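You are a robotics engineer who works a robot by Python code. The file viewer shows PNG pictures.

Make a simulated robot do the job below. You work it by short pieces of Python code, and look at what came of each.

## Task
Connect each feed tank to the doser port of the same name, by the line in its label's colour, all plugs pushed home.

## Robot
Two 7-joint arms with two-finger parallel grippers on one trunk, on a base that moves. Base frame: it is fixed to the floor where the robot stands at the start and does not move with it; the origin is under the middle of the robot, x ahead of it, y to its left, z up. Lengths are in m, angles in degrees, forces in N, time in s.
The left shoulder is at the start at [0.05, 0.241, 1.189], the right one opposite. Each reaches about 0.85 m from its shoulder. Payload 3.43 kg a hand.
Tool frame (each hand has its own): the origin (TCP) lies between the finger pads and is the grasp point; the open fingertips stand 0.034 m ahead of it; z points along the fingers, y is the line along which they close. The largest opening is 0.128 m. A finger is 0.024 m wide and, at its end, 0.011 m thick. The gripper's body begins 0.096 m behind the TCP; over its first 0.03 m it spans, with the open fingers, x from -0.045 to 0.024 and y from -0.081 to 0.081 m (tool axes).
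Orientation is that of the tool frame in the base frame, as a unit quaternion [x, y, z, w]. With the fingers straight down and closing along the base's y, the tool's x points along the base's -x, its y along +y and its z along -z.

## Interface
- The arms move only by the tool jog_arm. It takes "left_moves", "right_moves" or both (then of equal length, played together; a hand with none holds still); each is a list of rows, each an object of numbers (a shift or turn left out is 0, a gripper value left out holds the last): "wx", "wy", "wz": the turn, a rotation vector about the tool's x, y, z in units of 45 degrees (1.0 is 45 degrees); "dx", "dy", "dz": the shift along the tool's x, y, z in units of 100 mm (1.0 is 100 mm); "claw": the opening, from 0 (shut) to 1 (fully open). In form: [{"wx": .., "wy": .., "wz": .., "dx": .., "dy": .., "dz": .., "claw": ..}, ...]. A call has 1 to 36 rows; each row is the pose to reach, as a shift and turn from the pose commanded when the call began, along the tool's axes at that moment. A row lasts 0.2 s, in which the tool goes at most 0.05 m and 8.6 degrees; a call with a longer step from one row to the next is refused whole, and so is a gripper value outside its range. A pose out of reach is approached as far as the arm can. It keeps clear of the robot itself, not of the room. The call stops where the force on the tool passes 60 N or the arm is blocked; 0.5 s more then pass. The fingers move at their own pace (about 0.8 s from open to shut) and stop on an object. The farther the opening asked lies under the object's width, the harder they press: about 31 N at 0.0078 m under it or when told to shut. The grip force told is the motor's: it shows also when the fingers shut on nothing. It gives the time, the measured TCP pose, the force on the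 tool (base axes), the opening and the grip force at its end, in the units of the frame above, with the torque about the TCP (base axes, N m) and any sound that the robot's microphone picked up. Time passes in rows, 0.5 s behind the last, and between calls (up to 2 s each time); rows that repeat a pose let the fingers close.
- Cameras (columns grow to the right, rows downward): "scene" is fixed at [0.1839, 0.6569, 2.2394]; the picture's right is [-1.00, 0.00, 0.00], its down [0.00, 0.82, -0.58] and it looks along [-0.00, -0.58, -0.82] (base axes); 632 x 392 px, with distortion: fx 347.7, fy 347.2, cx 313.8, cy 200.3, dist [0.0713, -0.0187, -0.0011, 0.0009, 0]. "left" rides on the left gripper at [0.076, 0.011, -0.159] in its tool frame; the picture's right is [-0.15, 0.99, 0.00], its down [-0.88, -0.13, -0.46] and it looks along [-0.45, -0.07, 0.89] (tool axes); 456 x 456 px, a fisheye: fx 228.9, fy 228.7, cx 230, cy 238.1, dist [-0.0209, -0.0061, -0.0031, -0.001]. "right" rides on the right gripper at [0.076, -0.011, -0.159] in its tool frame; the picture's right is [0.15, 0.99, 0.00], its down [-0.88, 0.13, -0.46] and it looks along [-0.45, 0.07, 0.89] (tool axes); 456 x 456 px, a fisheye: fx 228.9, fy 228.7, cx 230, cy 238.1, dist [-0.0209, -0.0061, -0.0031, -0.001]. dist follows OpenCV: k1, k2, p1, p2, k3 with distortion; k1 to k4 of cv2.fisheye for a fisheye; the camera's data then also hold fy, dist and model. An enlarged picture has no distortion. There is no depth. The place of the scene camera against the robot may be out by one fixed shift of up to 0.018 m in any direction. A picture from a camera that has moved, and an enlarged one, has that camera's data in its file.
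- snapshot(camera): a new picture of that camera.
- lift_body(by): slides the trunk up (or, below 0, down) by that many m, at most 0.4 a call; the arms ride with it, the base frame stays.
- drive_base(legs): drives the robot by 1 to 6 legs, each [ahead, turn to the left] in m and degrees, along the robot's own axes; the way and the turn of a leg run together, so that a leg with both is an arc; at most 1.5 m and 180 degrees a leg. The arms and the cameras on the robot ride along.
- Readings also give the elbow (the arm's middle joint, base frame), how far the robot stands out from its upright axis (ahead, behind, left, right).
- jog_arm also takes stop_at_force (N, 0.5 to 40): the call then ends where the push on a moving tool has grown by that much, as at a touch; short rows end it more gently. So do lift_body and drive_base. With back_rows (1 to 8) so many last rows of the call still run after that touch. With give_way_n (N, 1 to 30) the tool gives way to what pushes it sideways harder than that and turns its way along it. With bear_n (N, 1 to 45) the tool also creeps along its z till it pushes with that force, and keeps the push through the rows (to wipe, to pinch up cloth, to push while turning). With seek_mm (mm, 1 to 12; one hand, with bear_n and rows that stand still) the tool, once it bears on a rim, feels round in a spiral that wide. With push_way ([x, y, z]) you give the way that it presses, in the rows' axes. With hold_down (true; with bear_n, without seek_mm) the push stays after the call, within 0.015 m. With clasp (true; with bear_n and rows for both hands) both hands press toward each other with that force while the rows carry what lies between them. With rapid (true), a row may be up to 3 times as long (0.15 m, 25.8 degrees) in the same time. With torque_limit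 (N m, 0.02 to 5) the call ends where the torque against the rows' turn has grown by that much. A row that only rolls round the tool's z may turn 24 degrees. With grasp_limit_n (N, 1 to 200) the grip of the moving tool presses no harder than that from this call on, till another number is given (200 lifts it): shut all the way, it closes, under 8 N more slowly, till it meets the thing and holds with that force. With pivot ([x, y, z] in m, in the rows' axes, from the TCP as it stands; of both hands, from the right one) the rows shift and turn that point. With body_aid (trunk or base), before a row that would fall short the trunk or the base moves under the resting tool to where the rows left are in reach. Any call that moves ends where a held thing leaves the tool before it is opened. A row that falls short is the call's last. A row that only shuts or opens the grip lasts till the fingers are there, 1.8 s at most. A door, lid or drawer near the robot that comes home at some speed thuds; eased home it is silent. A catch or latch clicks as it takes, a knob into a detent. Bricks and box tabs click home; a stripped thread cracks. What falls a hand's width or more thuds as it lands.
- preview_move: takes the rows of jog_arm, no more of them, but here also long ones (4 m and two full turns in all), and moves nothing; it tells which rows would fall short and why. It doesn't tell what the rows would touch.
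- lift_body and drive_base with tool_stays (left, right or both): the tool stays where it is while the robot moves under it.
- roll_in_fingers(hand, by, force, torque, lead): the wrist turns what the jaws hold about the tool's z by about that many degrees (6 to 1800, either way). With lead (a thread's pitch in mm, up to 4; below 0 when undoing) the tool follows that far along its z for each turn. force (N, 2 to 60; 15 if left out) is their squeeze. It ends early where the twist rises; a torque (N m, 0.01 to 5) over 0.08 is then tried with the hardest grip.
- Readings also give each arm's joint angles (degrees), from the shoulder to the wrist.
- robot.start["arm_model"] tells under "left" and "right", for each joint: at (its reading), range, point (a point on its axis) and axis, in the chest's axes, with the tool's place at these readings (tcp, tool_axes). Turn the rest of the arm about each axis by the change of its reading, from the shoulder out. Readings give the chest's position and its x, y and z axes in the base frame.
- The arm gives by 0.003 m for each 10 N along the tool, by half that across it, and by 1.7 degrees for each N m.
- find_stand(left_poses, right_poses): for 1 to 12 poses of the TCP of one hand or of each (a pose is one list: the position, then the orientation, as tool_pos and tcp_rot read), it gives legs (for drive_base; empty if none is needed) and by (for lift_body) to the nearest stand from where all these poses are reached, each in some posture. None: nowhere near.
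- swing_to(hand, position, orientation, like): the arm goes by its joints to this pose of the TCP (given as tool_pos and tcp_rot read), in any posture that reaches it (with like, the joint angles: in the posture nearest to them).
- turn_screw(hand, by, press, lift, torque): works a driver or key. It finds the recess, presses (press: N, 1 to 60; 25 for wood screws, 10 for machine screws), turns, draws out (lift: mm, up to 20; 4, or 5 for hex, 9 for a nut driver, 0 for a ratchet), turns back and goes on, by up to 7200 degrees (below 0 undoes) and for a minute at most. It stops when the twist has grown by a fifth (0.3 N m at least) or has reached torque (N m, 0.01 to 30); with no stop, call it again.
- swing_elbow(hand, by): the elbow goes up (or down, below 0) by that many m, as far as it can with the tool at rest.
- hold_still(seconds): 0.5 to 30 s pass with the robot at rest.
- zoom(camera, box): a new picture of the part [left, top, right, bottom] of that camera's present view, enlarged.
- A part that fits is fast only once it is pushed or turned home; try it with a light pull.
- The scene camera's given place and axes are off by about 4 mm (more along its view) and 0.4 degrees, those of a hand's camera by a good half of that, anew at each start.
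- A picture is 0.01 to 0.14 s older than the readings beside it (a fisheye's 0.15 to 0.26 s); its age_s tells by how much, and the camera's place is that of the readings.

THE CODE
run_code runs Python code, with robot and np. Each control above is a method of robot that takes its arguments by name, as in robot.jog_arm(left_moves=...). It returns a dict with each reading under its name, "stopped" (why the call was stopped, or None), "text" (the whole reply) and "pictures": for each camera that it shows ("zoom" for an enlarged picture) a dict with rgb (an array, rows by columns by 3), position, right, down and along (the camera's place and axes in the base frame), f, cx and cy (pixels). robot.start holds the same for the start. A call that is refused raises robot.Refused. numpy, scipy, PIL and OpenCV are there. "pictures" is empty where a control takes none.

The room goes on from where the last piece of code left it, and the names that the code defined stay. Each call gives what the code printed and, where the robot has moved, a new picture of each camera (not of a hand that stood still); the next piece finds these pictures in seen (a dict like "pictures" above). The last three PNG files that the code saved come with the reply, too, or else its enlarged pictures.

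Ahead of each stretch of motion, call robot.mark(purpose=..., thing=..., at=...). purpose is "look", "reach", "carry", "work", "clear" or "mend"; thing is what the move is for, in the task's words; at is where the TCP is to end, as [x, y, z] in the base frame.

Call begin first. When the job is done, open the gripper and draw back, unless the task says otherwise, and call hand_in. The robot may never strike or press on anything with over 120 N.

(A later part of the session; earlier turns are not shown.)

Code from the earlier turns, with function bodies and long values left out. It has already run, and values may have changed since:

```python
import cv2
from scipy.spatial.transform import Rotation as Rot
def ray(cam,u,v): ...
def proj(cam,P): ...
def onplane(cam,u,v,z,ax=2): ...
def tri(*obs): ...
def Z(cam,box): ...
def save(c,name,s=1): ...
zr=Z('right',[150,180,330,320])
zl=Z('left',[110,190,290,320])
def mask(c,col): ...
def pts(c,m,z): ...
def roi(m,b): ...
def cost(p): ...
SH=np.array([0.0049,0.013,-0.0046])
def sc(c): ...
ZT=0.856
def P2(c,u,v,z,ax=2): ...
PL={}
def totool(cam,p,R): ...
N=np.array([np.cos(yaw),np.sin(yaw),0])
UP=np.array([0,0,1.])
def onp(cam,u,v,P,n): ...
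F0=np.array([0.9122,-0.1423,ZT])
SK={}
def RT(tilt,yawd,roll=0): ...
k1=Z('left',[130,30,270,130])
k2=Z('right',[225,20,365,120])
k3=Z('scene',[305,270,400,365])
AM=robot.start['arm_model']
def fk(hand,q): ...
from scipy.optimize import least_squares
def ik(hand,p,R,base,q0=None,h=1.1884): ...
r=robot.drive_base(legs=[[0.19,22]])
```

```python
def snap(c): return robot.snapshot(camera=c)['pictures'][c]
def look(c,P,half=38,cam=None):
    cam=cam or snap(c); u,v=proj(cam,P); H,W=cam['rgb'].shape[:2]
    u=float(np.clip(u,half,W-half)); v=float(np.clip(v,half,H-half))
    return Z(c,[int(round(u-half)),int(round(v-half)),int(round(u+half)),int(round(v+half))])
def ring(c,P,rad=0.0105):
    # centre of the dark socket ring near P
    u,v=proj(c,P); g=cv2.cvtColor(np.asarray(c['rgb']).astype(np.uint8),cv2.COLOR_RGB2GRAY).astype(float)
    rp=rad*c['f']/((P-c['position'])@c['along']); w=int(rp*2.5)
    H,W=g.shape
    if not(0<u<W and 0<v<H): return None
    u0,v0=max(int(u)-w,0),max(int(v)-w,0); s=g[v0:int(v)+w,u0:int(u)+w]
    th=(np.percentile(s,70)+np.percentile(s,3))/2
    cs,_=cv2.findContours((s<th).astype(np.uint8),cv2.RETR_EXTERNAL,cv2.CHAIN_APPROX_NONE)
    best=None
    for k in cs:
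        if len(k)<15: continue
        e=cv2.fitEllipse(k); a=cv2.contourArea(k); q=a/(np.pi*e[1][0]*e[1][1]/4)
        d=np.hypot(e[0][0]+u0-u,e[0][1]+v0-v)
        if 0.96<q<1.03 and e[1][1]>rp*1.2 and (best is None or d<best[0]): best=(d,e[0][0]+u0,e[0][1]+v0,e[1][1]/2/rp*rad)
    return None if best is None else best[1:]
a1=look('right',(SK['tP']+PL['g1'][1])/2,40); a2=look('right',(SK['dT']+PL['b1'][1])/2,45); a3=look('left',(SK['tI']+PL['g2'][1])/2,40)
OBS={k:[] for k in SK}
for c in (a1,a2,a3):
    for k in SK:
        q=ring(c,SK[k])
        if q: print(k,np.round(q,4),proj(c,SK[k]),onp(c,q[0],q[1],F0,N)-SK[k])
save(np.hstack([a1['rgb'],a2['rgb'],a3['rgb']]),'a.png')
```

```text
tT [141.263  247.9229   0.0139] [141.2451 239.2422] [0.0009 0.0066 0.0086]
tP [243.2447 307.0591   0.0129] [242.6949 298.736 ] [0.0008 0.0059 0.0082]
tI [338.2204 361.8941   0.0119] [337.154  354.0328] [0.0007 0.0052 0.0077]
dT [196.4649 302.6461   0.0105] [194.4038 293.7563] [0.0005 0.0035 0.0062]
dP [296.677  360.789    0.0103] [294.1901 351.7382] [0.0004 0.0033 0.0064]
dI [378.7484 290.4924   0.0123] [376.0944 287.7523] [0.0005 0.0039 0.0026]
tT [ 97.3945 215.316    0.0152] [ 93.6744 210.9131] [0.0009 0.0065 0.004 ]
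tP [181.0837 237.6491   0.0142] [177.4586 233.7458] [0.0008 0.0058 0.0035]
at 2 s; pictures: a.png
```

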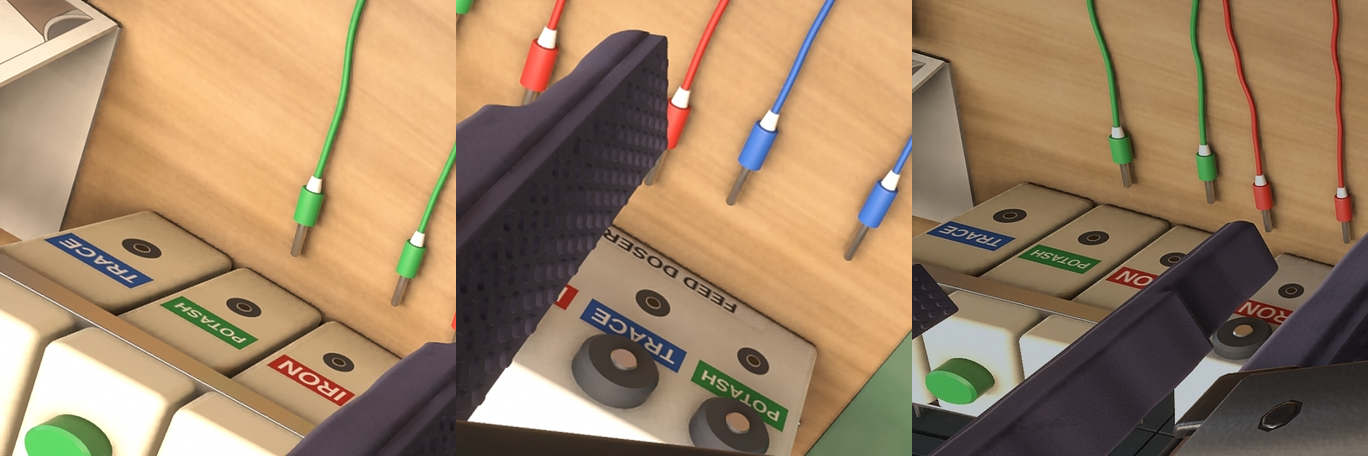

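```python
from scipy.interpolate import CubicSpline
from scipy.spatial.transform import Slerp
def pose(r): return np.array(r['right_tool_pos'],float),Rot.from_quat(r['right_tcp_rot']).as_matrix()
CMD=list(pose(r)); CLAW=[1.0]; LAST=[r]
def row(p,R,claw=None):
    d=CMD[1].T@(p-CMD[0])/0.1; w=np.degrees(Rot.from_matrix(CMD[1].T@R).as_rotvec())/45
    o=dict(dx=d[0],dy=d[1],dz=d[2],wx=w[0],wy=w[1],wz=w[2]); o={k:float(v) for k,v in o.items()}
    if claw is not None: o['claw']=float(claw)
    return o
def plan(ctrl,R,v=0.04,w=6,nmin=3,rs=(0,1)):
    # Bezier path from the commanded pose by control points, eased at both ends
    from scipy.special import comb
    P=np.array([CMD[0]]+list(ctrl)); n=len(P)-1; t=np.linspace(0,1,400)
    c=sum(comb(n,i)*(t**i*(1-t)**(n-i))[:,None]*P[i] for i in range(n+1))
    s=np.r_[0,np.cumsum(np.linalg.norm(np.diff(c,axis=0),axis=1))]+t*1e-9
    ang=np.degrees(Rot.from_matrix(CMD[1].T@R).magnitude())
    k=max(nmin,int(np.ceil(1.5*max(s[-1]/v,ang/w/(rs[1]-rs[0]))))); sl=Slerp([0,1],Rot.from_matrix([CMD[1],R])); out=[]
    for i in range(1,k+1):
        u=i/k; e=3*u*u-2*u**3
        out.append((np.array([np.interp(e*s[-1],s,c[:,j]) for j in range(3)]),sl(np.clip((e-rs[0])/(rs[1]-rs[0]),0,1)).as_matrix()))
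    return out
def report(r):
    p,R=pose(r)
    print('t',r['t'],'stopped',r['stopped'],'pos',p,'err mm',((p-CMD[0])*1000).round(1),'rot err',np.degrees(Rot.from_matrix(R@CMD[1].T).as_rotvec()).round(2))
    print('  F',r['right_force'],'M',r['right_moment'],'w',r['right_grip_width'],'gf',r['right_gripper_force'],'q',r['right_joint angles'],'elbow',r['right_elbow'],'chest',r['chest position'])
    for l in r['text'].split('\n'):
        if not l.startswith(('t:','left_','right_tool','right_tcp','right_force:','right_mom','right_grip','right_joint','right_elbow','trunk','robot x','stands','chest')): print('  |',l)
def run(path,claw=None,**kw):
    rows=[row(p,R,(claw[i] if isinstance(claw,(list,np.ndarray)) else claw)) for i,(p,R) in enumerate(path)]
    r=robot.jog_arm(right_moves=rows,**kw); LAST[0]=r
    if r['stopped'] or 'bear_n' in kw or 'give_way_n' in kw: CMD[0]=pose(r)[0]; CMD[1]=path[-1][1]
    else: CMD[0],CMD[1]=path[-1]
    report(r); return r
def prev(path): print(robot.preview_move(right_moves=[row(p,R) for p,R in path])['text'])
TILT=32
def grasp_pose(front,yawd,zt,back=0.0235,clear=0.0012):
    R=RT(TILT,yawd); a=np.array([np.cos(np.radians(yawd)),np.sin(np.radians(yawd)),0])
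    c=np.r_[front[:2],zt+clear]-back*a
    return c-0.034*R[:,2]-0.012*R[:,0],R
g,Rg=grasp_pose(PL['g1'][1]+[0.002,0.002,0],-1,ZT); print(g)
pre=g+[-0.02,0,0.05]
path=plan([pre+[-0.06,0.02,0.12],pre],Rg); prev(path)
robot.mark(purpose='reach',thing='green line plug',at=g.tolist())
r=run(path,claw=0.28)
```

```text
[ 0.8023 -0.2758  0.8924]
every row is in reach
t 5.8 stopped None pos [ 0.7843 -0.2771  0.9431] err mm [ 2.  -1.3  0.7] rot err [-0.22 -0.16  0.1 ]
  F [-0.4, 0.2, -0.3] M [0.01, 0.0, 0.0] w 0.0354 gf 0.2 q [108.7, 96.1, -116.2, 117.2, -120.1, 62.3, -128.5] elbow [0.428, -0.462, 1.174] chest [0.1902, 0.0354, 1.189]
  | right joints allow a turn about the tool's z of: [300.0, -40.0]
at 6 s; pictures: scene, right
```

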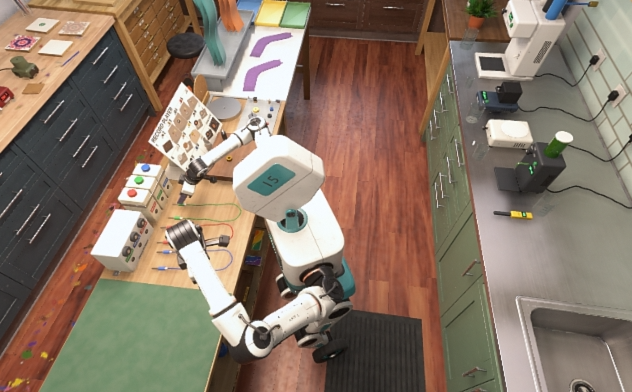

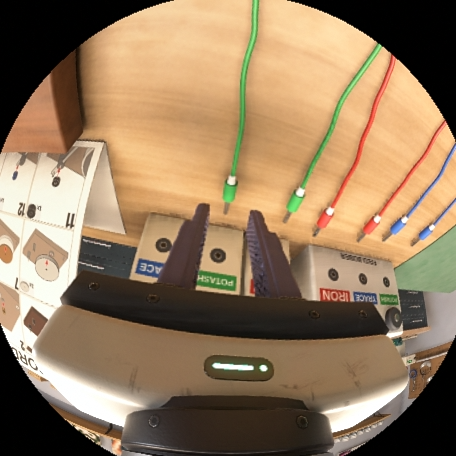

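```python
b1=Z('right',[188,165,268,245]); b2=Z('right',[150,205,240,295]); b3=Z('right',[320,240,400,320]); b4=Z('right',[270,170,350,250]); b5=Z('right',[350,185,440,265])
save(b1,'b1.png',2); save(np.vstack([np.hstack([b2['rgb'],b3['rgb']]),np.hstack([b4['rgb'],b5['rgb']])]),'b.png')
for c in (a1,a2,b2,b3):
    for k in SK:
        q=ring(c,SK[k])
        if q: OBS[k].append((c,q[0],q[1])); print(k,np.round(q,4))
for k in SK:
    if len(OBS[k])>1: print(k,tri(*OBS[k]),SK[k])
print(totool(b1,*pose(r))['position'], b1['position'],b2['position'])
```

```text
tT [141.263  247.9229   0.0139]
tP [243.2447 307.0591   0.0129]
tI [338.2204 361.8941   0.0119]
dT [196.4649 302.6461   0.0105]
dP [296.677  360.789    0.0103]
tP [350.0664 249.9766   0.0104]
dI [ 58.661  172.0898   0.0113]
Traceback (most recent call last):
  File "code12", line 6, in <module>
    q=ring(c,SK[k])
  File "code10", line 19, in ring
    e=cv2.fitEllipse(k); a=cv2.contourArea(k); q=a/(np.pi*e[1][0]*e[1][1]/4)
                                                 ~^^~~~~~~~~~~~~~~~~~~~~~~~~
ZeroDivisionError: float division by zero
at 6 s; pictures: b1.png, b.png
```

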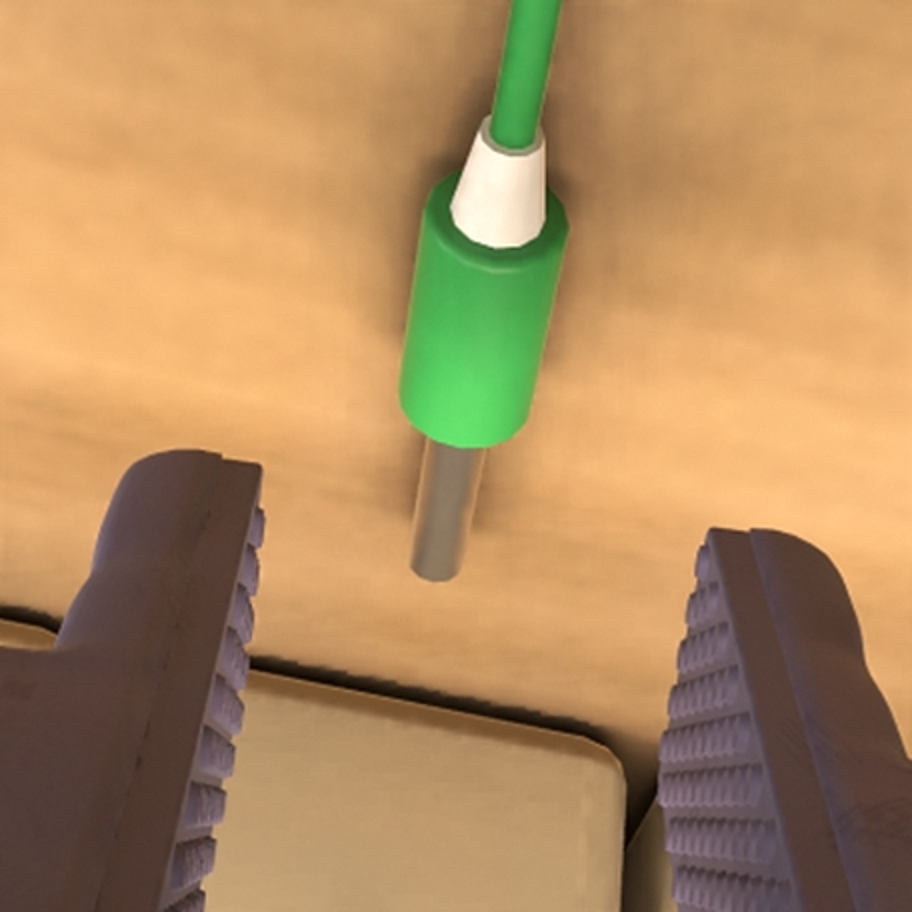

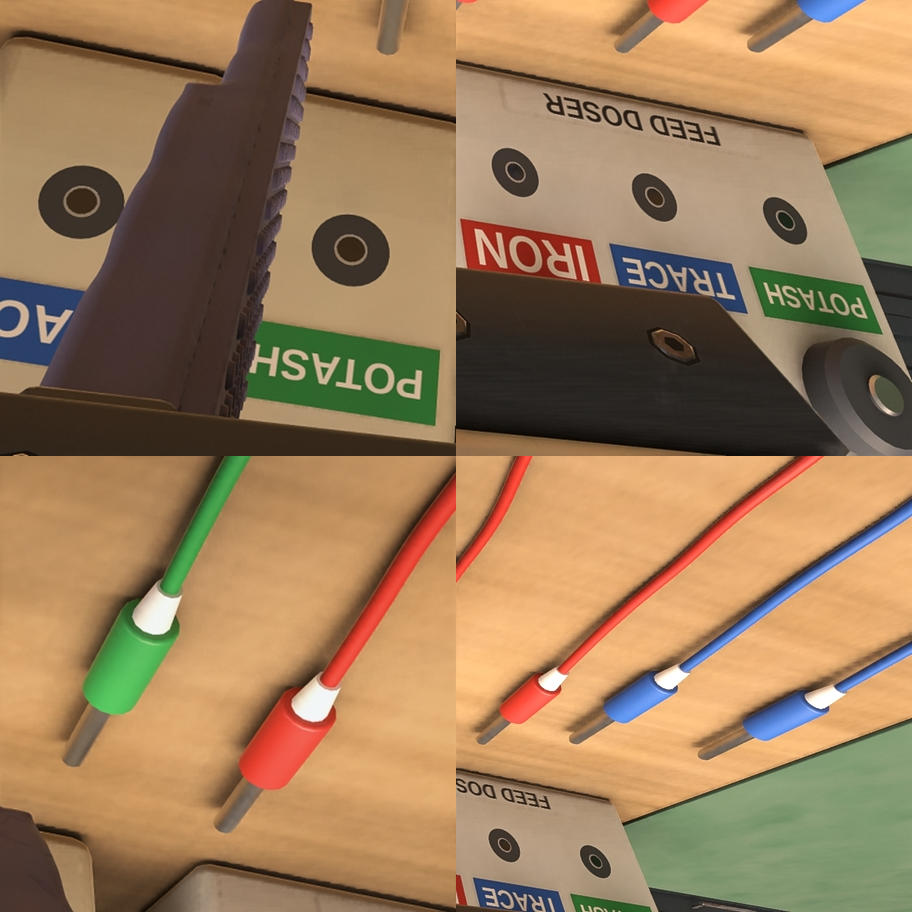

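```python
def ring(c,P,rad=0.0105):
    u,v=proj(c,P); g=cv2.cvtColor(np.asarray(c['rgb']).astype(np.uint8),cv2.COLOR_RGB2GRAY).astype(float)
    rp=rad*c['f']/((P-c['position'])@c['along']); w=int(rp*2.5); H,W=g.shape
    if not(0<u<W and 0<v<H): return None
    u0,v0=max(int(u)-w,0),max(int(v)-w,0); s=g[v0:int(v)+w,u0:int(u)+w]
    th=(np.percentile(s,70)+np.percentile(s,3))/2
    cs,_=cv2.findContours((s<th).astype(np.uint8),cv2.RETR_EXTERNAL,cv2.CHAIN_APPROX_NONE); best=None
    for k in cs:
        a=cv2.contourArea(k)
        if len(k)<15 or a<30: continue
        e=cv2.fitEllipse(k); q=a/(np.pi*e[1][0]*e[1][1]/4+1e-9); d=np.hypot(e[0][0]+u0-u,e[0][1]+v0-v)
        if 0.96<q<1.03 and e[1][1]>rp*1.2 and (best is None or d<best[0]): best=(d,e[0][0]+u0,e[0][1]+v0,e[1][1]/2/rp*rad)
    return None if best is None else best[1:]
OBS['tT'].append((b2,81,201))
for k in ('dT','dP'):
    q=ring(b3,SK[k]); print(q); OBS[k].append((b3,q[0],q[1]))
for k in SK:
    if len(OBS[k])>1: print(k,tri(*OBS[k]),SK[k])
print(totool(b1,*pose(r))['position'], b1['position'],b2['position'])
def axis(yawd,pit=0): return np.array([np.cos(np.radians(yawd))*np.cos(np.radians(pit)),np.sin(np.radians(yawd))*np.cos(np.radians(pit)),np.sin(np.radians(pit))])
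def projn(c,P):
    Q=(P-c['position'])@np.array([c['right'],c['down'],c['along']]).T
    return np.c_[c['cx']+c['f']*Q[:,0]/Q[:,2],c['cy']+c['f']*Q[:,1]/Q[:,2]]
def circ(P,a,r,n=72):
    e1=np.cross(UP,a);e1/=np.linalg.norm(e1);e2=np.cross(a,e1);t=np.linspace(0,2*np.pi,n)[:,None]
    return P+r*(np.cos(t)*e1+np.sin(t)*e2)
DIM=dict(rb=0.007,lb=0.028,lp=0.029,rp=0.003)
def bodyblob(c,col,P):
    m=mask(c,col).astype(np.uint8); rp=0.007*c['f']/((P-c['position'])@c['along']); k=int(rp*0.95)|1
    o=cv2.morphologyEx(m,cv2.MORPH_OPEN,cv2.getStructuringElement(cv2.MORPH_ELLIPSE,(k,k)))
    n,lab,st,ce=cv2.connectedComponentsWithStats(o); i=1+np.argmin(np.linalg.norm(ce[1:]-proj(c,P),axis=1))
    n2,lab2=cv2.connectedComponents(m); j=np.bincount(lab2[lab==i]).argmax()
    big=cv2.dilate((lab==i).astype(np.uint8),cv2.getStructuringElement(cv2.MORPH_ELLIPSE,(2*k+1,2*k+1)))
    v,u=np.nonzero((lab2==j)&(big>0)); return np.c_[u,v]
def fitplug(cams,col,front,yawd,z=None,free=False):
    data=[]
    for c in cams:
        a=axis(yawd); px=bodyblob(c,col,front-0.014*a); d=proj(c,front)-proj(c,front-0.028*a); t0=np.arctan2(d[1],d[0])
        t=t0+np.radians(np.arange(-130,131,10)); Dv=np.c_[np.cos(t),np.sin(t)]; data.append((c,Dv,(px@Dv.T).max(0)+0.3))
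    def f(x):
        P=np.array([x[0],x[1],x[2] if z is None else z]); a=axis(x[3]*1000); rb,lb=(x[4],x[5]) if free else (DIM['rb'],DIM['lb'])
        M=np.r_[circ(P-0.0004*a,a,rb),circ(P-(lb-0.0004)*a,a,rb)]
        return np.concatenate([(projn(c,M)@Dv.T).max(0)-s for c,Dv,s in data])
    q=least_squares(f,np.r_[front,yawd/1000,DIM['rb'],DIM['lb']],loss='soft_l1',x_scale=0.001); x=q.x
    if z is not None: x[2]=z
    print('fit',x[:3],'yaw',round(x[3]*1000,2),x[4:],'rms',np.sqrt(np.mean(q.fun**2)).round(2)); return x[:3],x[3]*1000
def overlay(c,front=None,a=None,socks=(),s=2):
    im=cv2.resize(np.asarray(c['rgb']).astype(np.uint8),None,fx=s,fy=s,interpolation=cv2.INTER_CUBIC)
    def dr(M,col): cv2.polylines(im,[np.round(((projn(c,M)+.5)*s-.5)*16).astype(np.int32)],False,col,1,cv2.LINE_AA,4)
    if front is not None:
        for d,rr in ((0,DIM['rb']),(-DIM['lb'],DIM['rb']),(DIM['lp'],DIM['rp']),(-0.038,0.003)): dr(circ(front+d*a,a,rr),(255,0,255))
    for P in socks:
        dr(circ(P,N,0.0105),(0,255,255)); dr(circ(P,N,0.0035),(0,255,255))
    return im
f1,y1=fitplug([a1,b1],'g',PL['g1'][1],-1,free=True)
fitplug([b1],'g',PL['g1'][1],-1)
fitplug([a1,b4],'g',PL['g2'][1],-1,free=True)
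fitplug([a2,b5],'b',PL['b1'][1],0,free=True)
save(overlay(b1,f1,axis(y1)),'o.png')
ct=totool(b1,*pose(r))
print(P2(ct,263,464,-0.0187,1),P2(ct,710,528,0.0187,1),P2(ct,263,464,0.034),P2(ct,710,528,0.034))
```

```text
(197.99107360839844, 197.01323699951172, np.float64(0.011751465711097343))
(328.5670166015625, 220.35163116455078, np.float64(0.012288408141869068))
dT (array([ 0.9256, -0.0398,  0.9093]), [0.0001, 0.0001]) [ 0.9252 -0.0432  0.9028]
dP (array([0.9338, 0.0256, 0.9094]), [0.0, 0.0]) [0.9339 0.0224 0.9023]
tT (array([ 0.887 , -0.3499,  0.9085]), [0.0006, 0.0006]) [ 0.8843 -0.3542  0.9024]
tP (array([ 0.8959, -0.2803,  0.9086]), [0.0005, 0.0005]) [ 0.8935 -0.2846  0.9024]
[ 0.0755 -0.0096 -0.159 ] [ 0.6356 -0.284   1.0375] [ 0.6356 -0.284   1.0375]
fit [ 0.8351 -0.2773  0.8649] yaw -0.44 [0.0068 0.0262] rms 0.8
fit [ 0.8442 -0.277   0.8573] yaw -0.39 [0.007 0.028] rms 0.38
fit [ 0.836  -0.201   0.8647] yaw -0.35 [0.0068 0.0259] rms 0.74
fit [ 0.8416 -0.0274  0.8653] yaw 0.91 [0.0064 0.0255] rms 0.32
[-0.0074 -0.0187  0.0811] [0.0115 0.0187 0.0262] [ 0.0089 -0.0169  0.034 ] [0.0088 0.0199 0.034 ]
at 6 s; pictures: o.png
```

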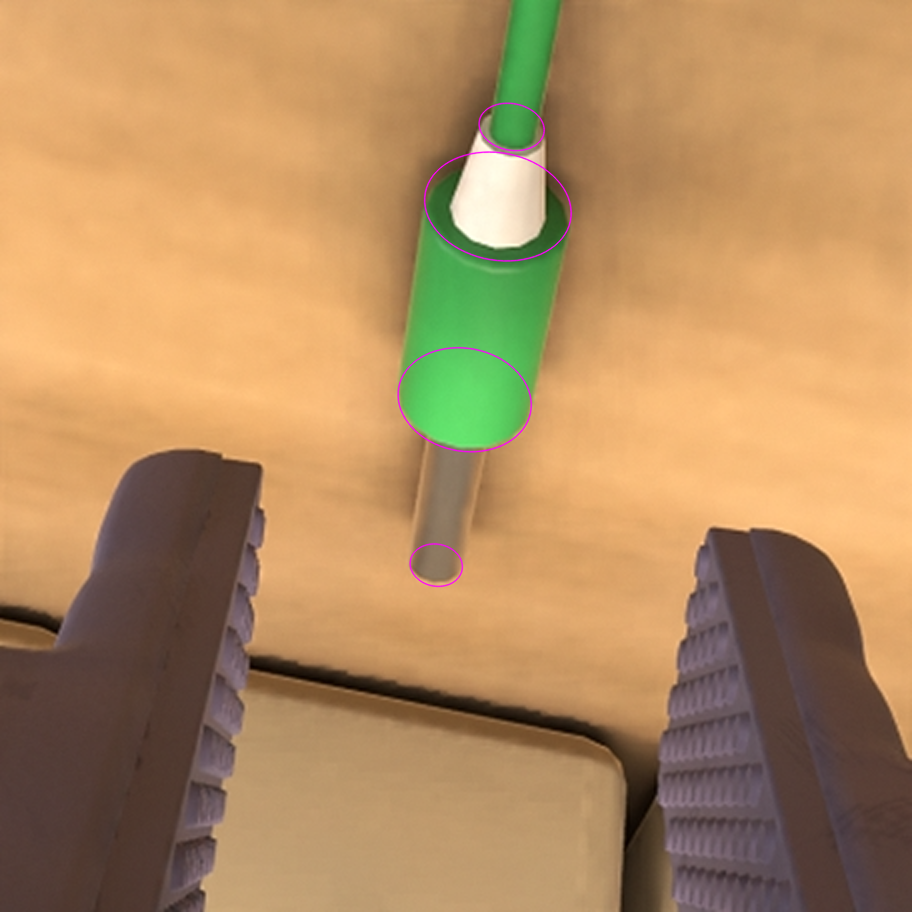

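```python
DIM.update(rb=0.0069,lb=0.0263,lp=0.028)
SK.update(tT=np.array([0.887,-0.3499,0.9085]),tP=np.array([0.8959,-0.2803,0.9086]),tI=np.array([0.9046,-0.2108,0.9087]),dI=np.array([0.9174,-0.1052,0.909]),dT=np.array([0.9256,-0.0398,0.9093]),dP=np.array([0.9338,0.0256,0.9094]))
YAW=-7.2; N=axis(YAW); Lf=np.cross(UP,N)
C0=np.array([0.076,-0.011,-0.159]); RC=Rot.from_matrix(np.array([[0.1465,0.9892,0],[-0.8805,0.1304,-0.456],[-0.451,0.0668,0.890]]).T).as_matrix()
def campose(c):
    R=Rot.from_matrix(np.array([c['right'],c['down'],c['along']]).T@RC.T).as_matrix(); return c['position']-R@C0,R
def camcheck(c=None):
    c=c or snap('right'); p,R=campose(c); print('cam-tcp',p,'vs cmd mm',((p-CMD[0])*1000).round(1),np.degrees(Rot.from_matrix(R@CMD[1].T).as_rotvec()).round(2)); return p,R
camcheck(b1)
CMD[0]=(campose(b1)[0]*2+pose(r)[0])/3
ZT=0.858
g,Rg=grasp_pose(f1,-0.5,ZT,back=0.026,clear=-0.005); print(g)
path=plan([g+[0,0,0.03],g+[0,0,0.010]],Rg,v=0.02)+[(g+[0,0,h],Rg) for h in np.arange(0.0085,-0.0001,-0.0015)]
r=run(path,stop_at_force=3); camcheck()
c1=Z('right',[188,175,268,255]); save(overlay(c1,f1,axis(y1)),'o.png')
s1=look('scene',f1,22); save(s1,'s.png')
```

```text
cam-tcp [ 0.7846 -0.2753  0.9431] vs cmd mm [2.3 0.5 0.8] [-0.13 -0.09  0.2 ]
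[ 0.8013 -0.277   0.8882]
t 9.2 stopped stopped in row 9 (right hand): the force on the tool changed by as much as was asked; the commanded pose now lies on the row's line, as far along as the tool got pos [ 0.8007 -0.2784  0.8942] err mm [0. 0. 0.] rot err [-0.16 -0.16  0.22]
  F [-0.3, 0.3, 0.2] M [0.0, 0.0, 0.01] w 0.0354 gf 0.0 q [102.7, 91.5, -120.3, 111.3, -124.1, 52.3, -124.7] elbow [0.4507, -0.4553, 1.1794] chest [0.1902, 0.0355, 1.189]
  | right joints allow a turn about the tool's z of: [290.0, -40.0]
  | stopped in row 9 (right hand): the force on the tool changed by as much as was asked; the commanded pose now lies on the row's line, as far along as the tool got
cam-tcp [ 0.8015 -0.2772  0.8943] vs cmd mm [0.8 1.2 0.1] [-0.07 -0.22  0.18]
at 9 s; pictures: scene, right, o.png, s.png
```

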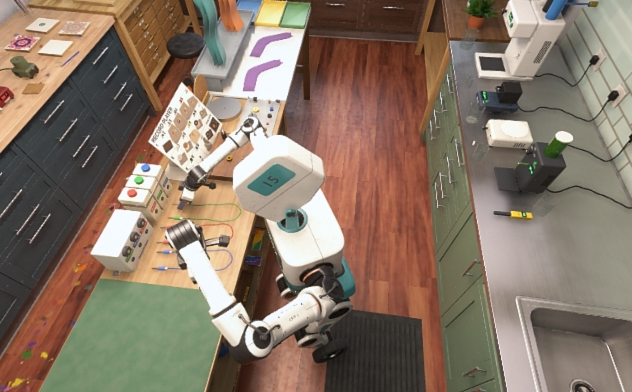

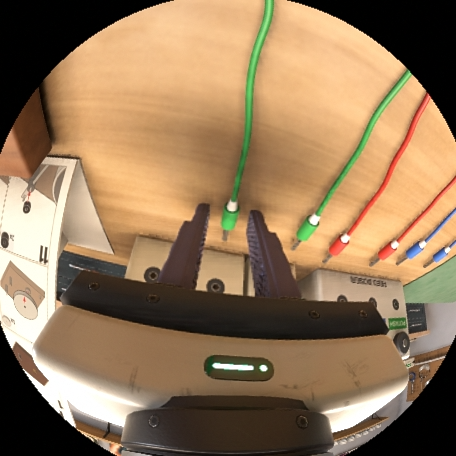

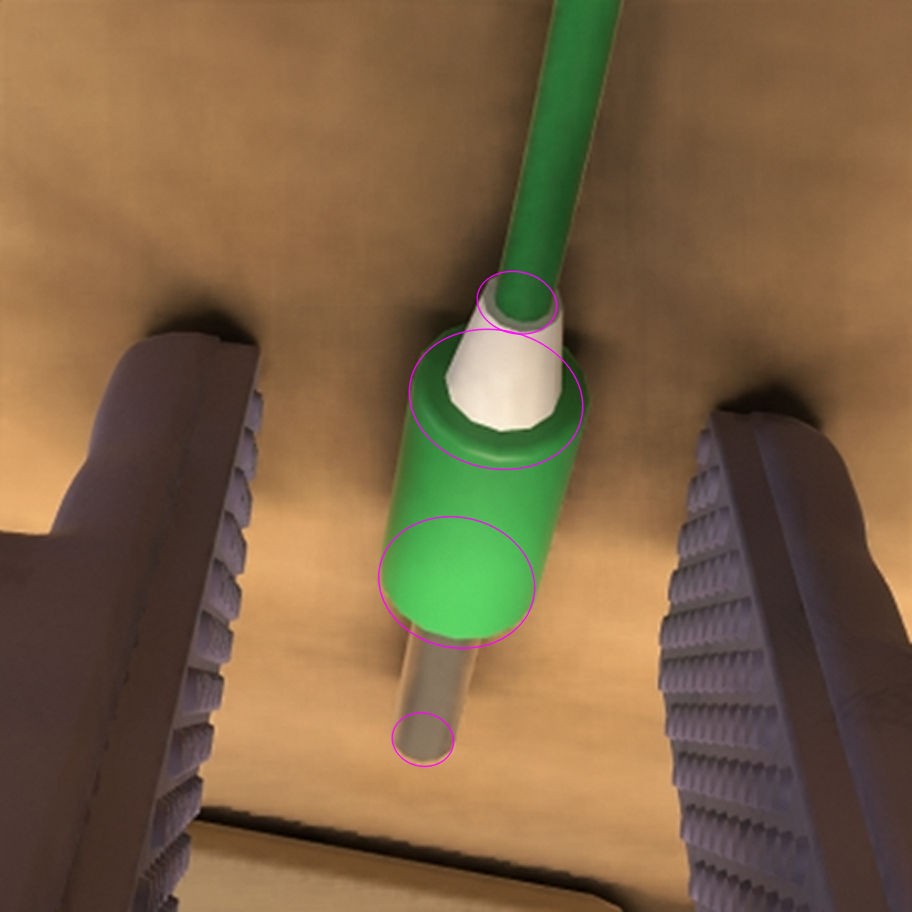

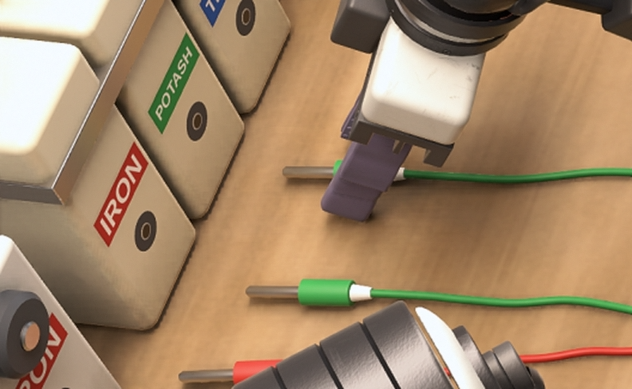

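```python
CMD[0]=np.array([g[0],g[1],0.8942])
ff,yy=fitplug([a1,b1,c1],'g',f1,y1,free=True)
r=run([(CMD[0],CMD[1])],claw=0); camcheck()
c2=Z('right',[188,185,268,265]); f2,y2=fitplug([c2],'g',f1,y1,z=ff[2])
save(overlay(c2,f2,axis(y2)),'o.png')
s1=look('scene',f1,22); save(s1,'s.png')
```

```text
fit [ 0.8354 -0.2772  0.8642] yaw -0.38 [0.0068 0.026 ] rms 1.05
t 9.9 stopped None pos [ 0.7991 -0.2781  0.8938] err mm [-2.2 -1.1 -0.4] rot err [-0.16 -0.16  0.22]
  F [0.4, 0.2, -0.7] M [-0.01, 0.0, 0.01] w 0.0122 gf 31.0 q [102.7, 91.7, -120.2, 111.5, -124.2, 52.4, -124.6] elbow [0.449, -0.4563, 1.1818] chest [0.1902, 0.0355, 1.189]
  | right_mean force: [-0.26, 0.01, -0.33]
  | right joints allow a turn about the tool's z of: [290.0, -40.0]
cam-tcp [ 0.7995 -0.2784  0.8956] vs cmd mm [-1.8 -1.3  1.4] [-0.15 -0.26  0.11]
fit [ 0.8366 -0.2786  0.8642] yaw 1.2 [0.0069 0.0263] rms 3.74
at 10 s; pictures: scene, right, o.png, s.png
```

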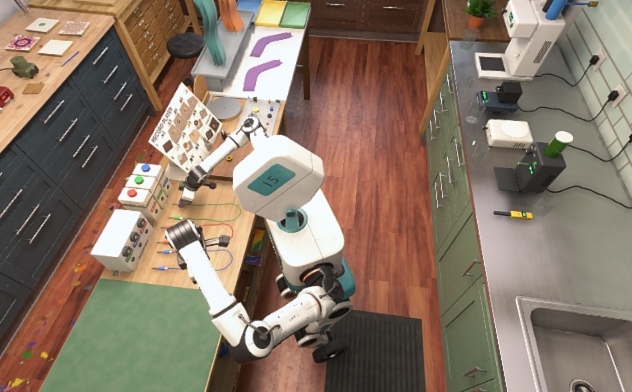

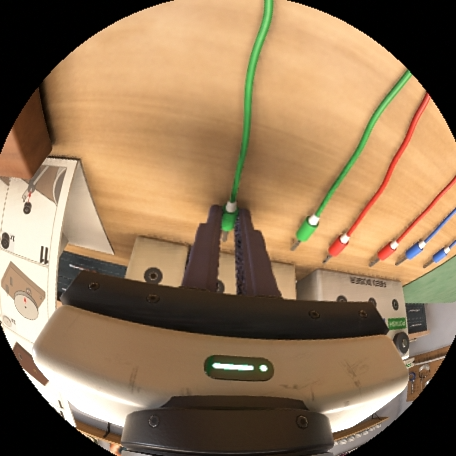

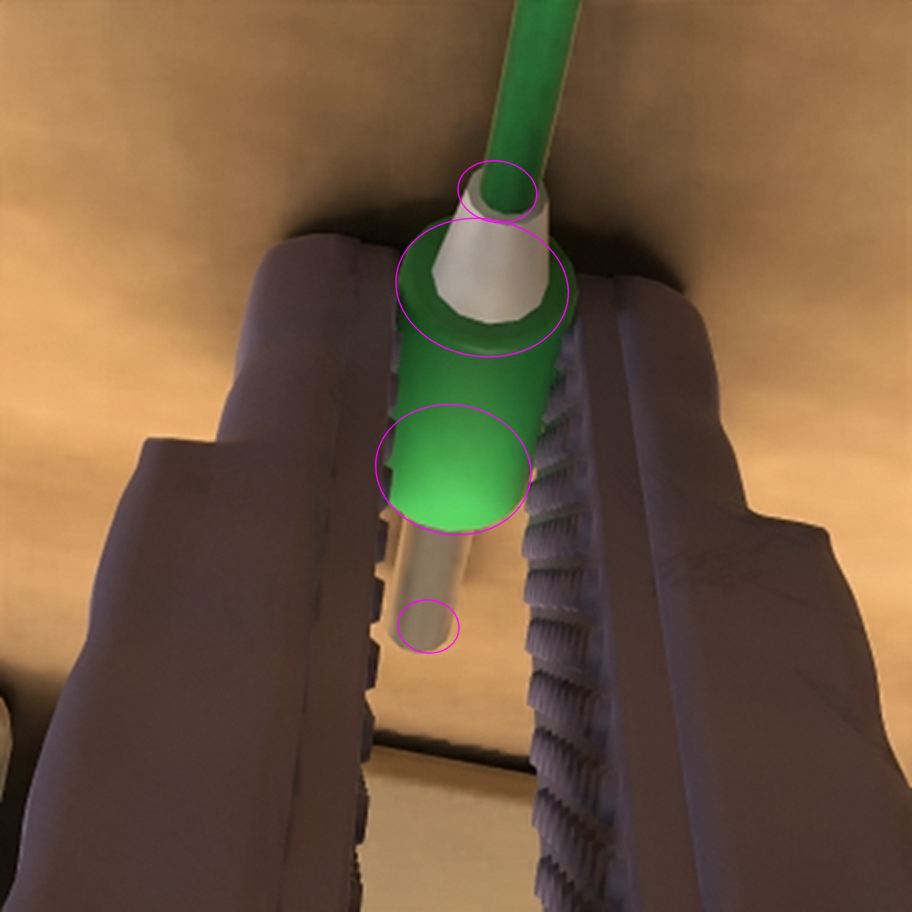

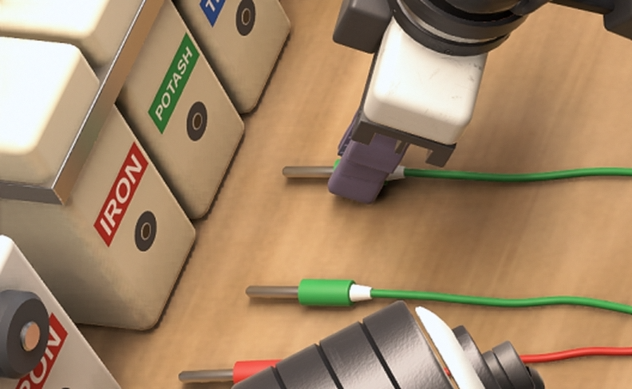

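```python
def tcam(c):
    # camera in nominal tool frame
    s=dict(c); s['position']=C0.copy(); s['right'],s['down'],s['along']=RC.T; return s
def wcam(c,p=None,R=None):
    p=CMD[0] if p is None else p; R=CMD[1] if R is None else R
    s=dict(c); s['position']=p+R@C0; s['right'],s['down'],s['along']=(R@RC).T; return s
# fold the steady reading offsets into my estimate of the commanded pose
CMD[1]=Rot.from_rotvec(np.radians([-0.15,-0.18,0.17])).as_matrix()@CMD[1]
CMD[0]=np.array([0.8002,-0.2779,0.8945])
w=wcam(c2); tipw=P2(w,420,625,0.8645); cone=P2(w,510,195,0.8645); rear=P2(w,489,285,0.8645)
print(tipw,rear,cone,np.linalg.norm(tipw-rear),np.linalg.norm(tipw-cone))
TIP=CMD[1].T@(tipw-CMD[0]); AX=CMD[1].T@(tipw-cone); AX/=np.linalg.norm(AX); print(TIP,AX,CMD[1].T@(cone-CMD[0]))
Ri=RT(TILT,YAW)
def ins_pose(k,gap,R=None):
    R=Ri if R is None else R
    return SK[k]-gap*N-R@TIP
tgt=ins_pose('tP',0.006); print(tgt)
robot.mark(purpose='carry',thing='green line plug to POTASH tank',at=ins_pose('tP',-0.028).tolist())
r=run(plan([np.r_[CMD[0][:2],tgt[2]],tgt],Ri,v=0.02)); camcheck()
d1=Z('right',[188,190,268,270]); w=wcam(d1); a=CMD[1]@AX
save(overlay(w,CMD[0]+CMD[1]@TIP-0.028*a,a,[SK['tP']]),'o.png')
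s1=look('scene',SK['tP']-0.03*N-SH,18); save(s1,'s.png',2)
l1=look('left',SK['tP']-0.03*N,30); save(l1,'l.png')
```

```text
[ 0.8627 -0.2784  0.8645] [ 0.8089 -0.2783  0.8645] [ 0.7979 -0.278   0.8645] 0.05382296744514017 0.06489282151839629
[-0.037  -0.0001  0.0587] [-0.8464  0.      0.5326] [ 0.018  -0.0001  0.0241]
[ 0.828  -0.2716  0.9388]
t 11.3 stopped None pos [ 0.8291 -0.2701  0.9378] err mm [ 1.1  1.5 -1. ] rot err [ 0.13  0.24 -0.28]
  F [-0.7, 0.0, -0.3] M [0.02, 0.03, 0.02] w 0.0122 gf 30.6 q [104.9, 85.9, -114.8, 107.7, -119.5, 61.6, -120.2] elbow [0.4765, -0.4416, 1.1916] chest [0.1902, 0.0354, 1.189]
  | right joints allow a turn about the tool's z of: [290.0, -50.0]
cam-tcp [ 0.8282 -0.2704  0.94  ] vs cmd mm [0.2 1.3 1.2] [ 0.12  0.14 -0.17]
at 12 s; pictures: scene, right, o.png, s.png, l.png
```

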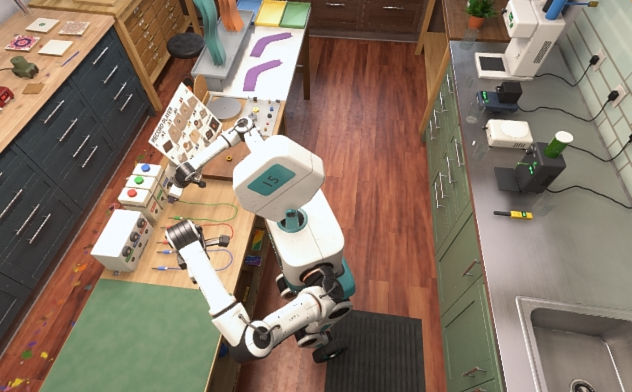

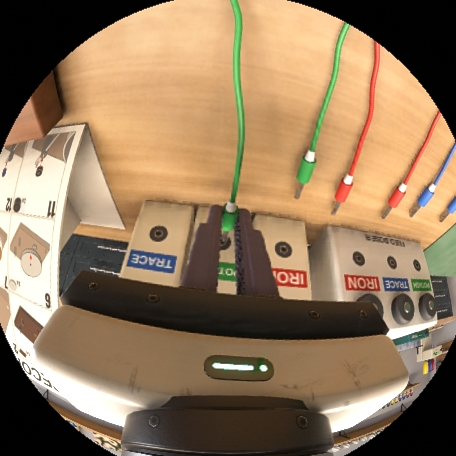

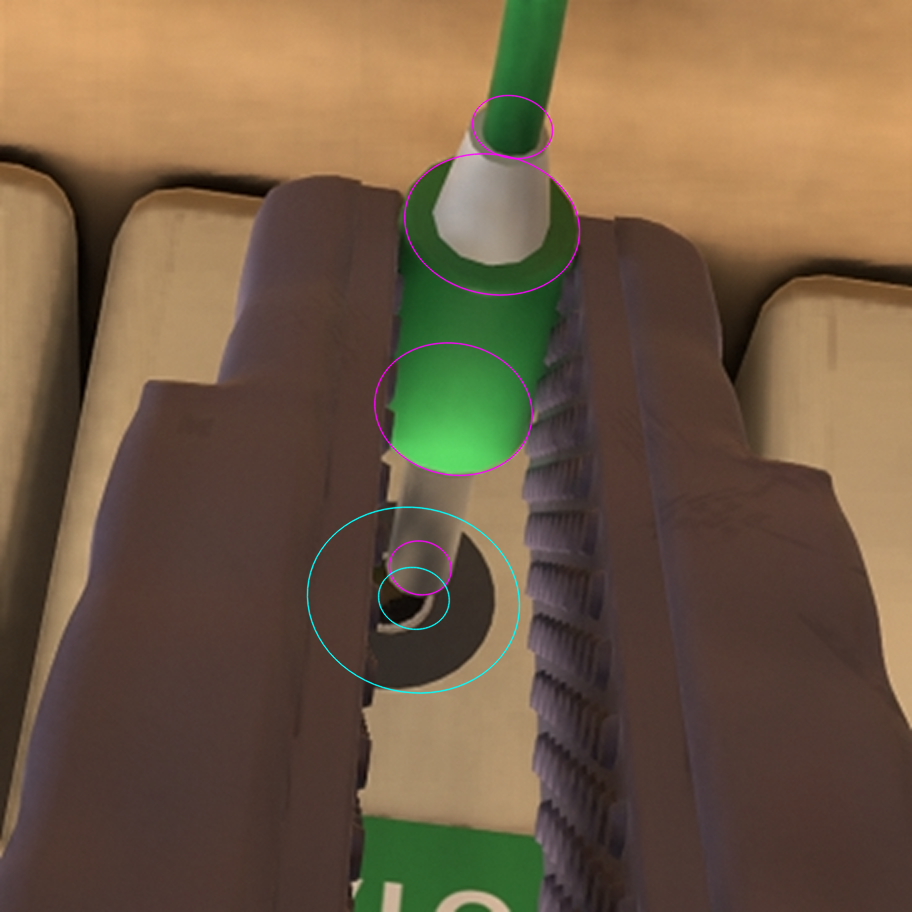

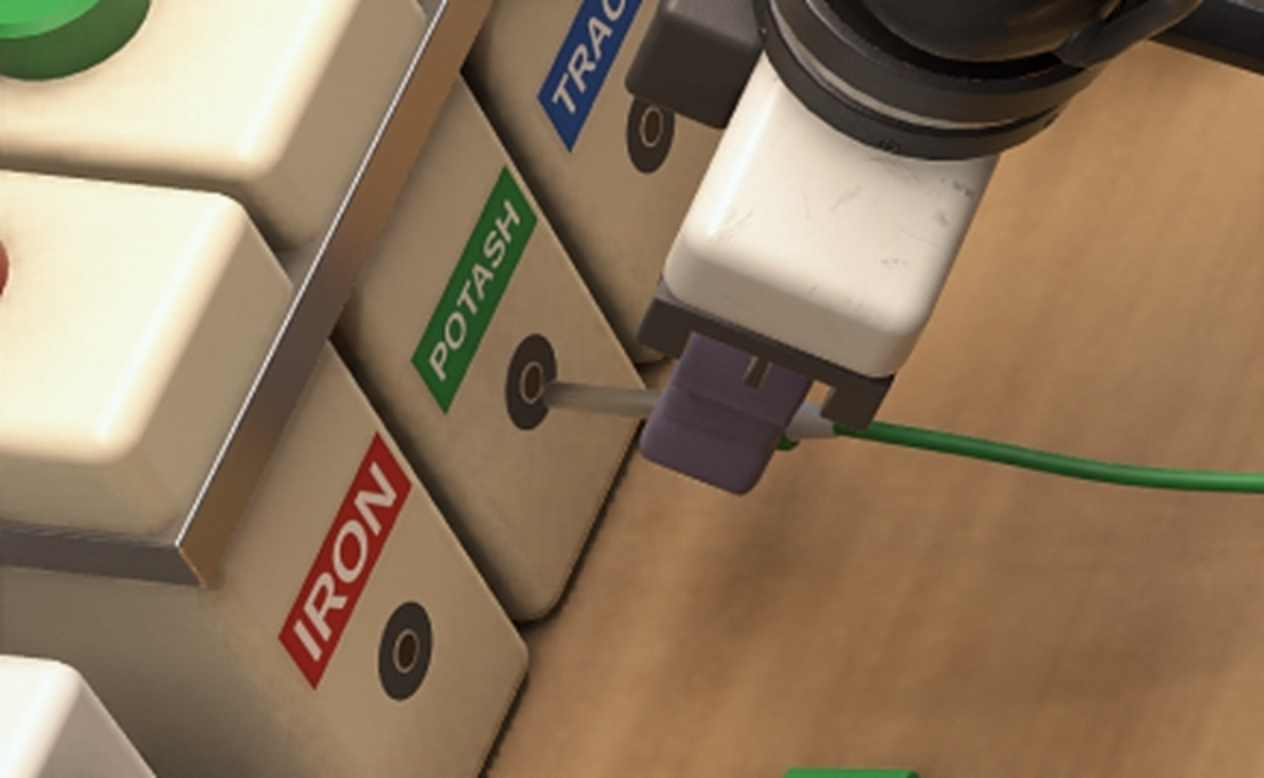

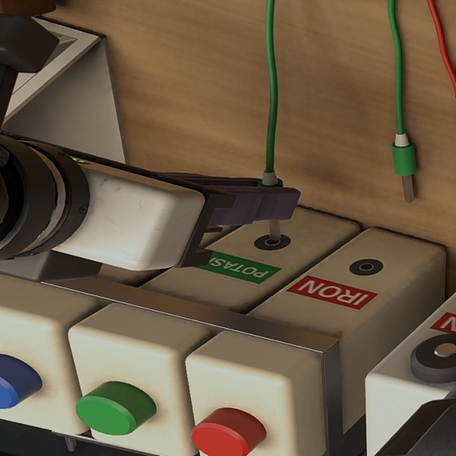

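```python
def rel(P,*views):
    J=[];e=[]
    for c,s_,t_,sc_ in views:
        J.append(np.array([(proj(c,P+1e-3*a)-proj(c,P))/1e-3 for a in (N,Lf,UP)]).T); e.append((np.array(s_)-np.array(t_))/sc_)
    J=np.vstack(J);e=np.concatenate(e);d=np.linalg.lstsq(J,e,rcond=None)[0]
    print('socket - tip (N,L,U) mm',(d*1000).round(2),'res px',(J@d-e).round(1)); return d
d=rel(SK['tP'],(wcam(d1),(391,594),(420,567),2),(sc(s1),(532,382),(546,394),2))
def insert(d,depth=0.031,F=15):
    p=CMD[0]+d[1]*Lf+d[2]*UP; R=CMD[1]; face=p+d[0]*N
    ss=[min(0.001,d[0]/3),min(0.002,d[0]/2)]+list(np.linspace(d[0]-0.0005,d[0]+depth,11))
    r=run([(p+s*N,R) for s in ss],stop_at_force=F)
    dep=((pose(r)[0]+campose(snap('right'))[0])/2-face)@N; print('depth mm',round(dep*1000,1))
    if r['stopped']: CMD[0]=face+dep*N
    return r,face
def views(k,nm=''):
    global d1,s1
    d1=Z('right',[188,190,268,270]); w=wcam(d1); a=CMD[1]@AX
    save(overlay(w,CMD[0]+CMD[1]@TIP-0.028*a,a,[SK[k]]),'o.png')
    s1=look('scene',SK[k]-0.03*N-SH,18); save(s1,'s.png',2)
    l1=look('left',SK[k]-0.03*N,30); save(l1,'l.png'); return l1
if np.abs(d[1:]).max()<0.004:
    robot.mark(purpose='work',thing='green line plug into POTASH tank',at=ins_pose('tP',-0.028).tolist())
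    r,face=insert(d,F=10); views('tP')
```

```text
socket - tip (N,L,U) mm [ 3.72 -2.32  1.26] res px [ 0.3 -0.3 -0.3 -0.9]
t 14.5 stopped stopped in row 12 (right hand): the force on the tool changed by as much as was asked; the commanded pose now lies on the row's line, as far along as the tool got pos [ 0.852  -0.2763  0.9402] err mm [0. 0. 0.] rot err [0.31 0.48 0.01]
  F [-0.4, 0.1, -0.8] M [0.02, 0.03, -0.03] w 0.0122 gf 30.9 q [103.8, 83.2, -113.9, 101.7, -116.4, 59.6, -123.9] elbow [0.4875, -0.4323, 1.1949] chest [0.1903, 0.0355, 1.189]
  | right joints allow a turn about the tool's z of: [290.0, -50.0]
  | stopped in row 12 (right hand): the force on the tool changed by as much as was asked; the commanded pose now lies on the row's line, as far along as the tool got
depth mm 19.9
at 14 s; pictures: scene, right, o.png, s.png, l.png
```

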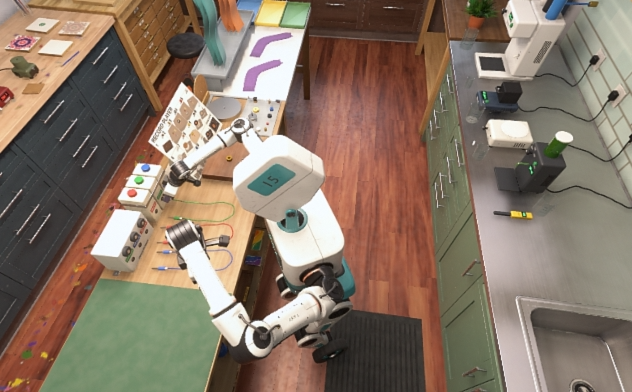

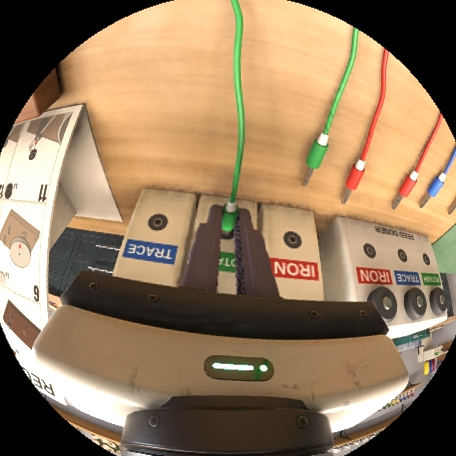

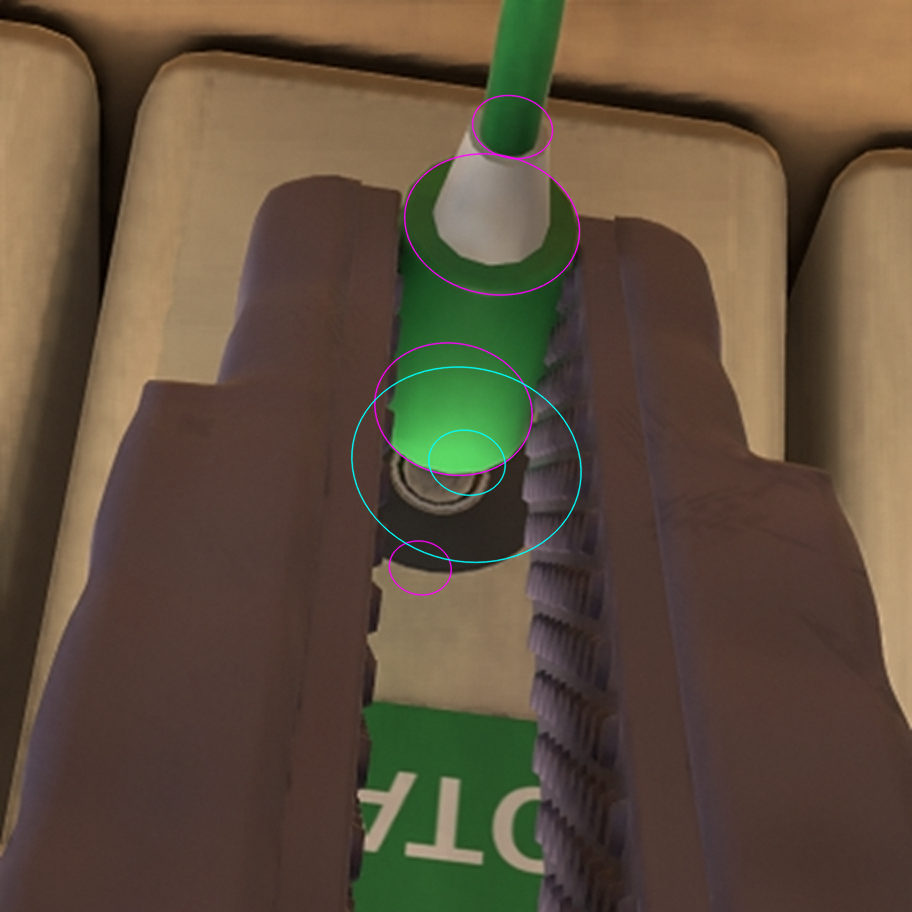

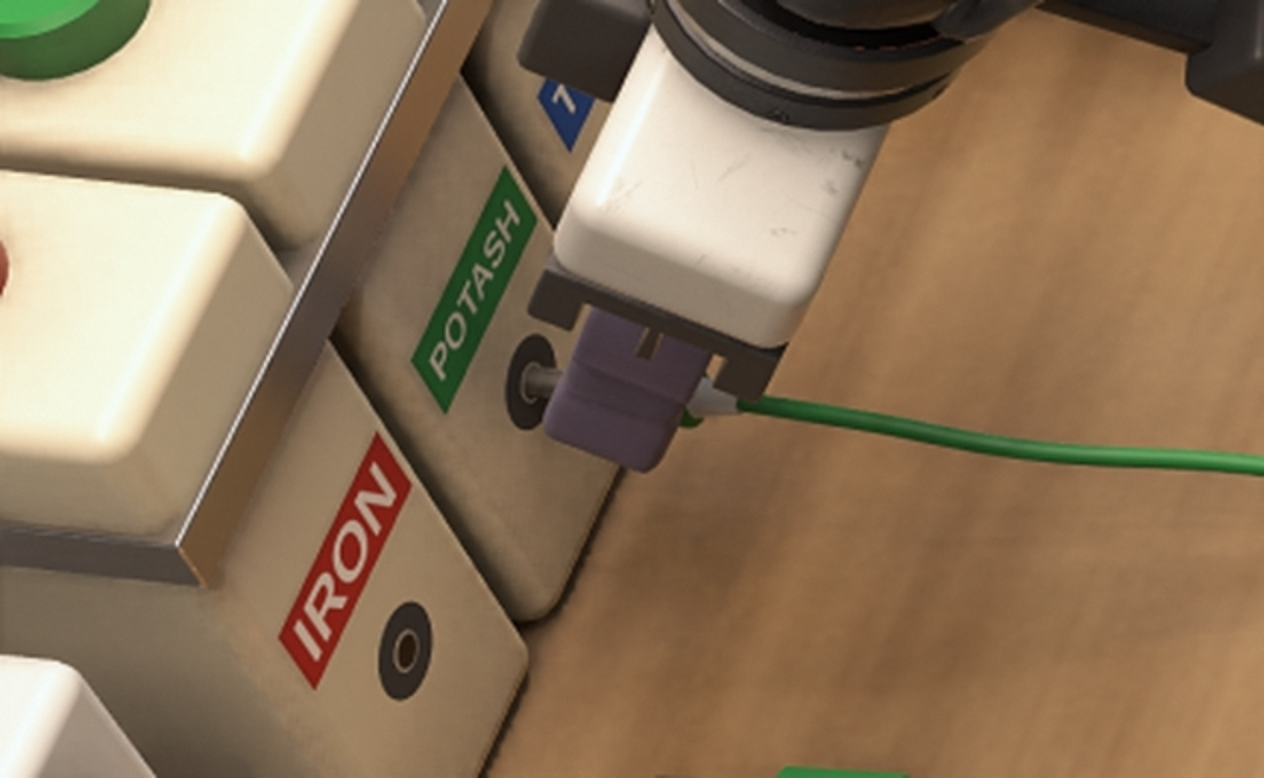

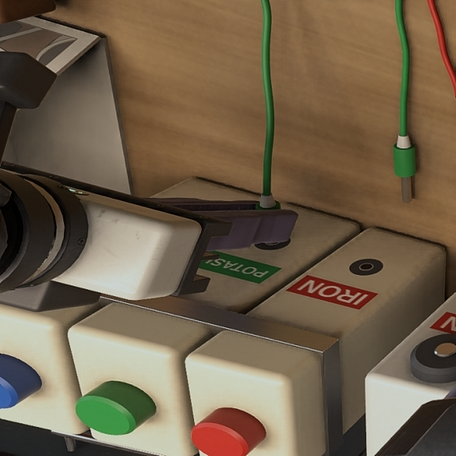

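```python
def depth(r,face):
    dep=((pose(r)[0]+campose(snap('right'))[0])/2-face)@N; print('depth mm',round(dep*1000,1))
    if r['stopped']: CMD[0]=face+dep*N
    return dep
r=run([(CMD[0]+s*N,CMD[1]) for s in np.arange(0.002,0.0161,0.002)],stop_at_force=28); depth(r,face); views('tP')
```

```text
t 16.5 stopped None pos [ 0.8612 -0.2783  0.939 ] err mm [-5.8  0.6 -1.1] rot err [ 0.12  0.97 -0.06]
  F [-9.0, 2.8, -2.4] M [0.1, 0.27, 0.08] w 0.0122 gf 30.7 q [103.3, 81.2, -113.6, 98.5, -114.9, 59.1, -125.3] elbow [0.4964, -0.4307, 1.1983] chest [0.19, 0.0363, 1.1892]
  | right joints allow a turn about the tool's z of: [290.0, -40.0]
  | heard: snap
depth mm 30.1
at 16 s; pictures: scene, right, o.png, s.png, l.png
```

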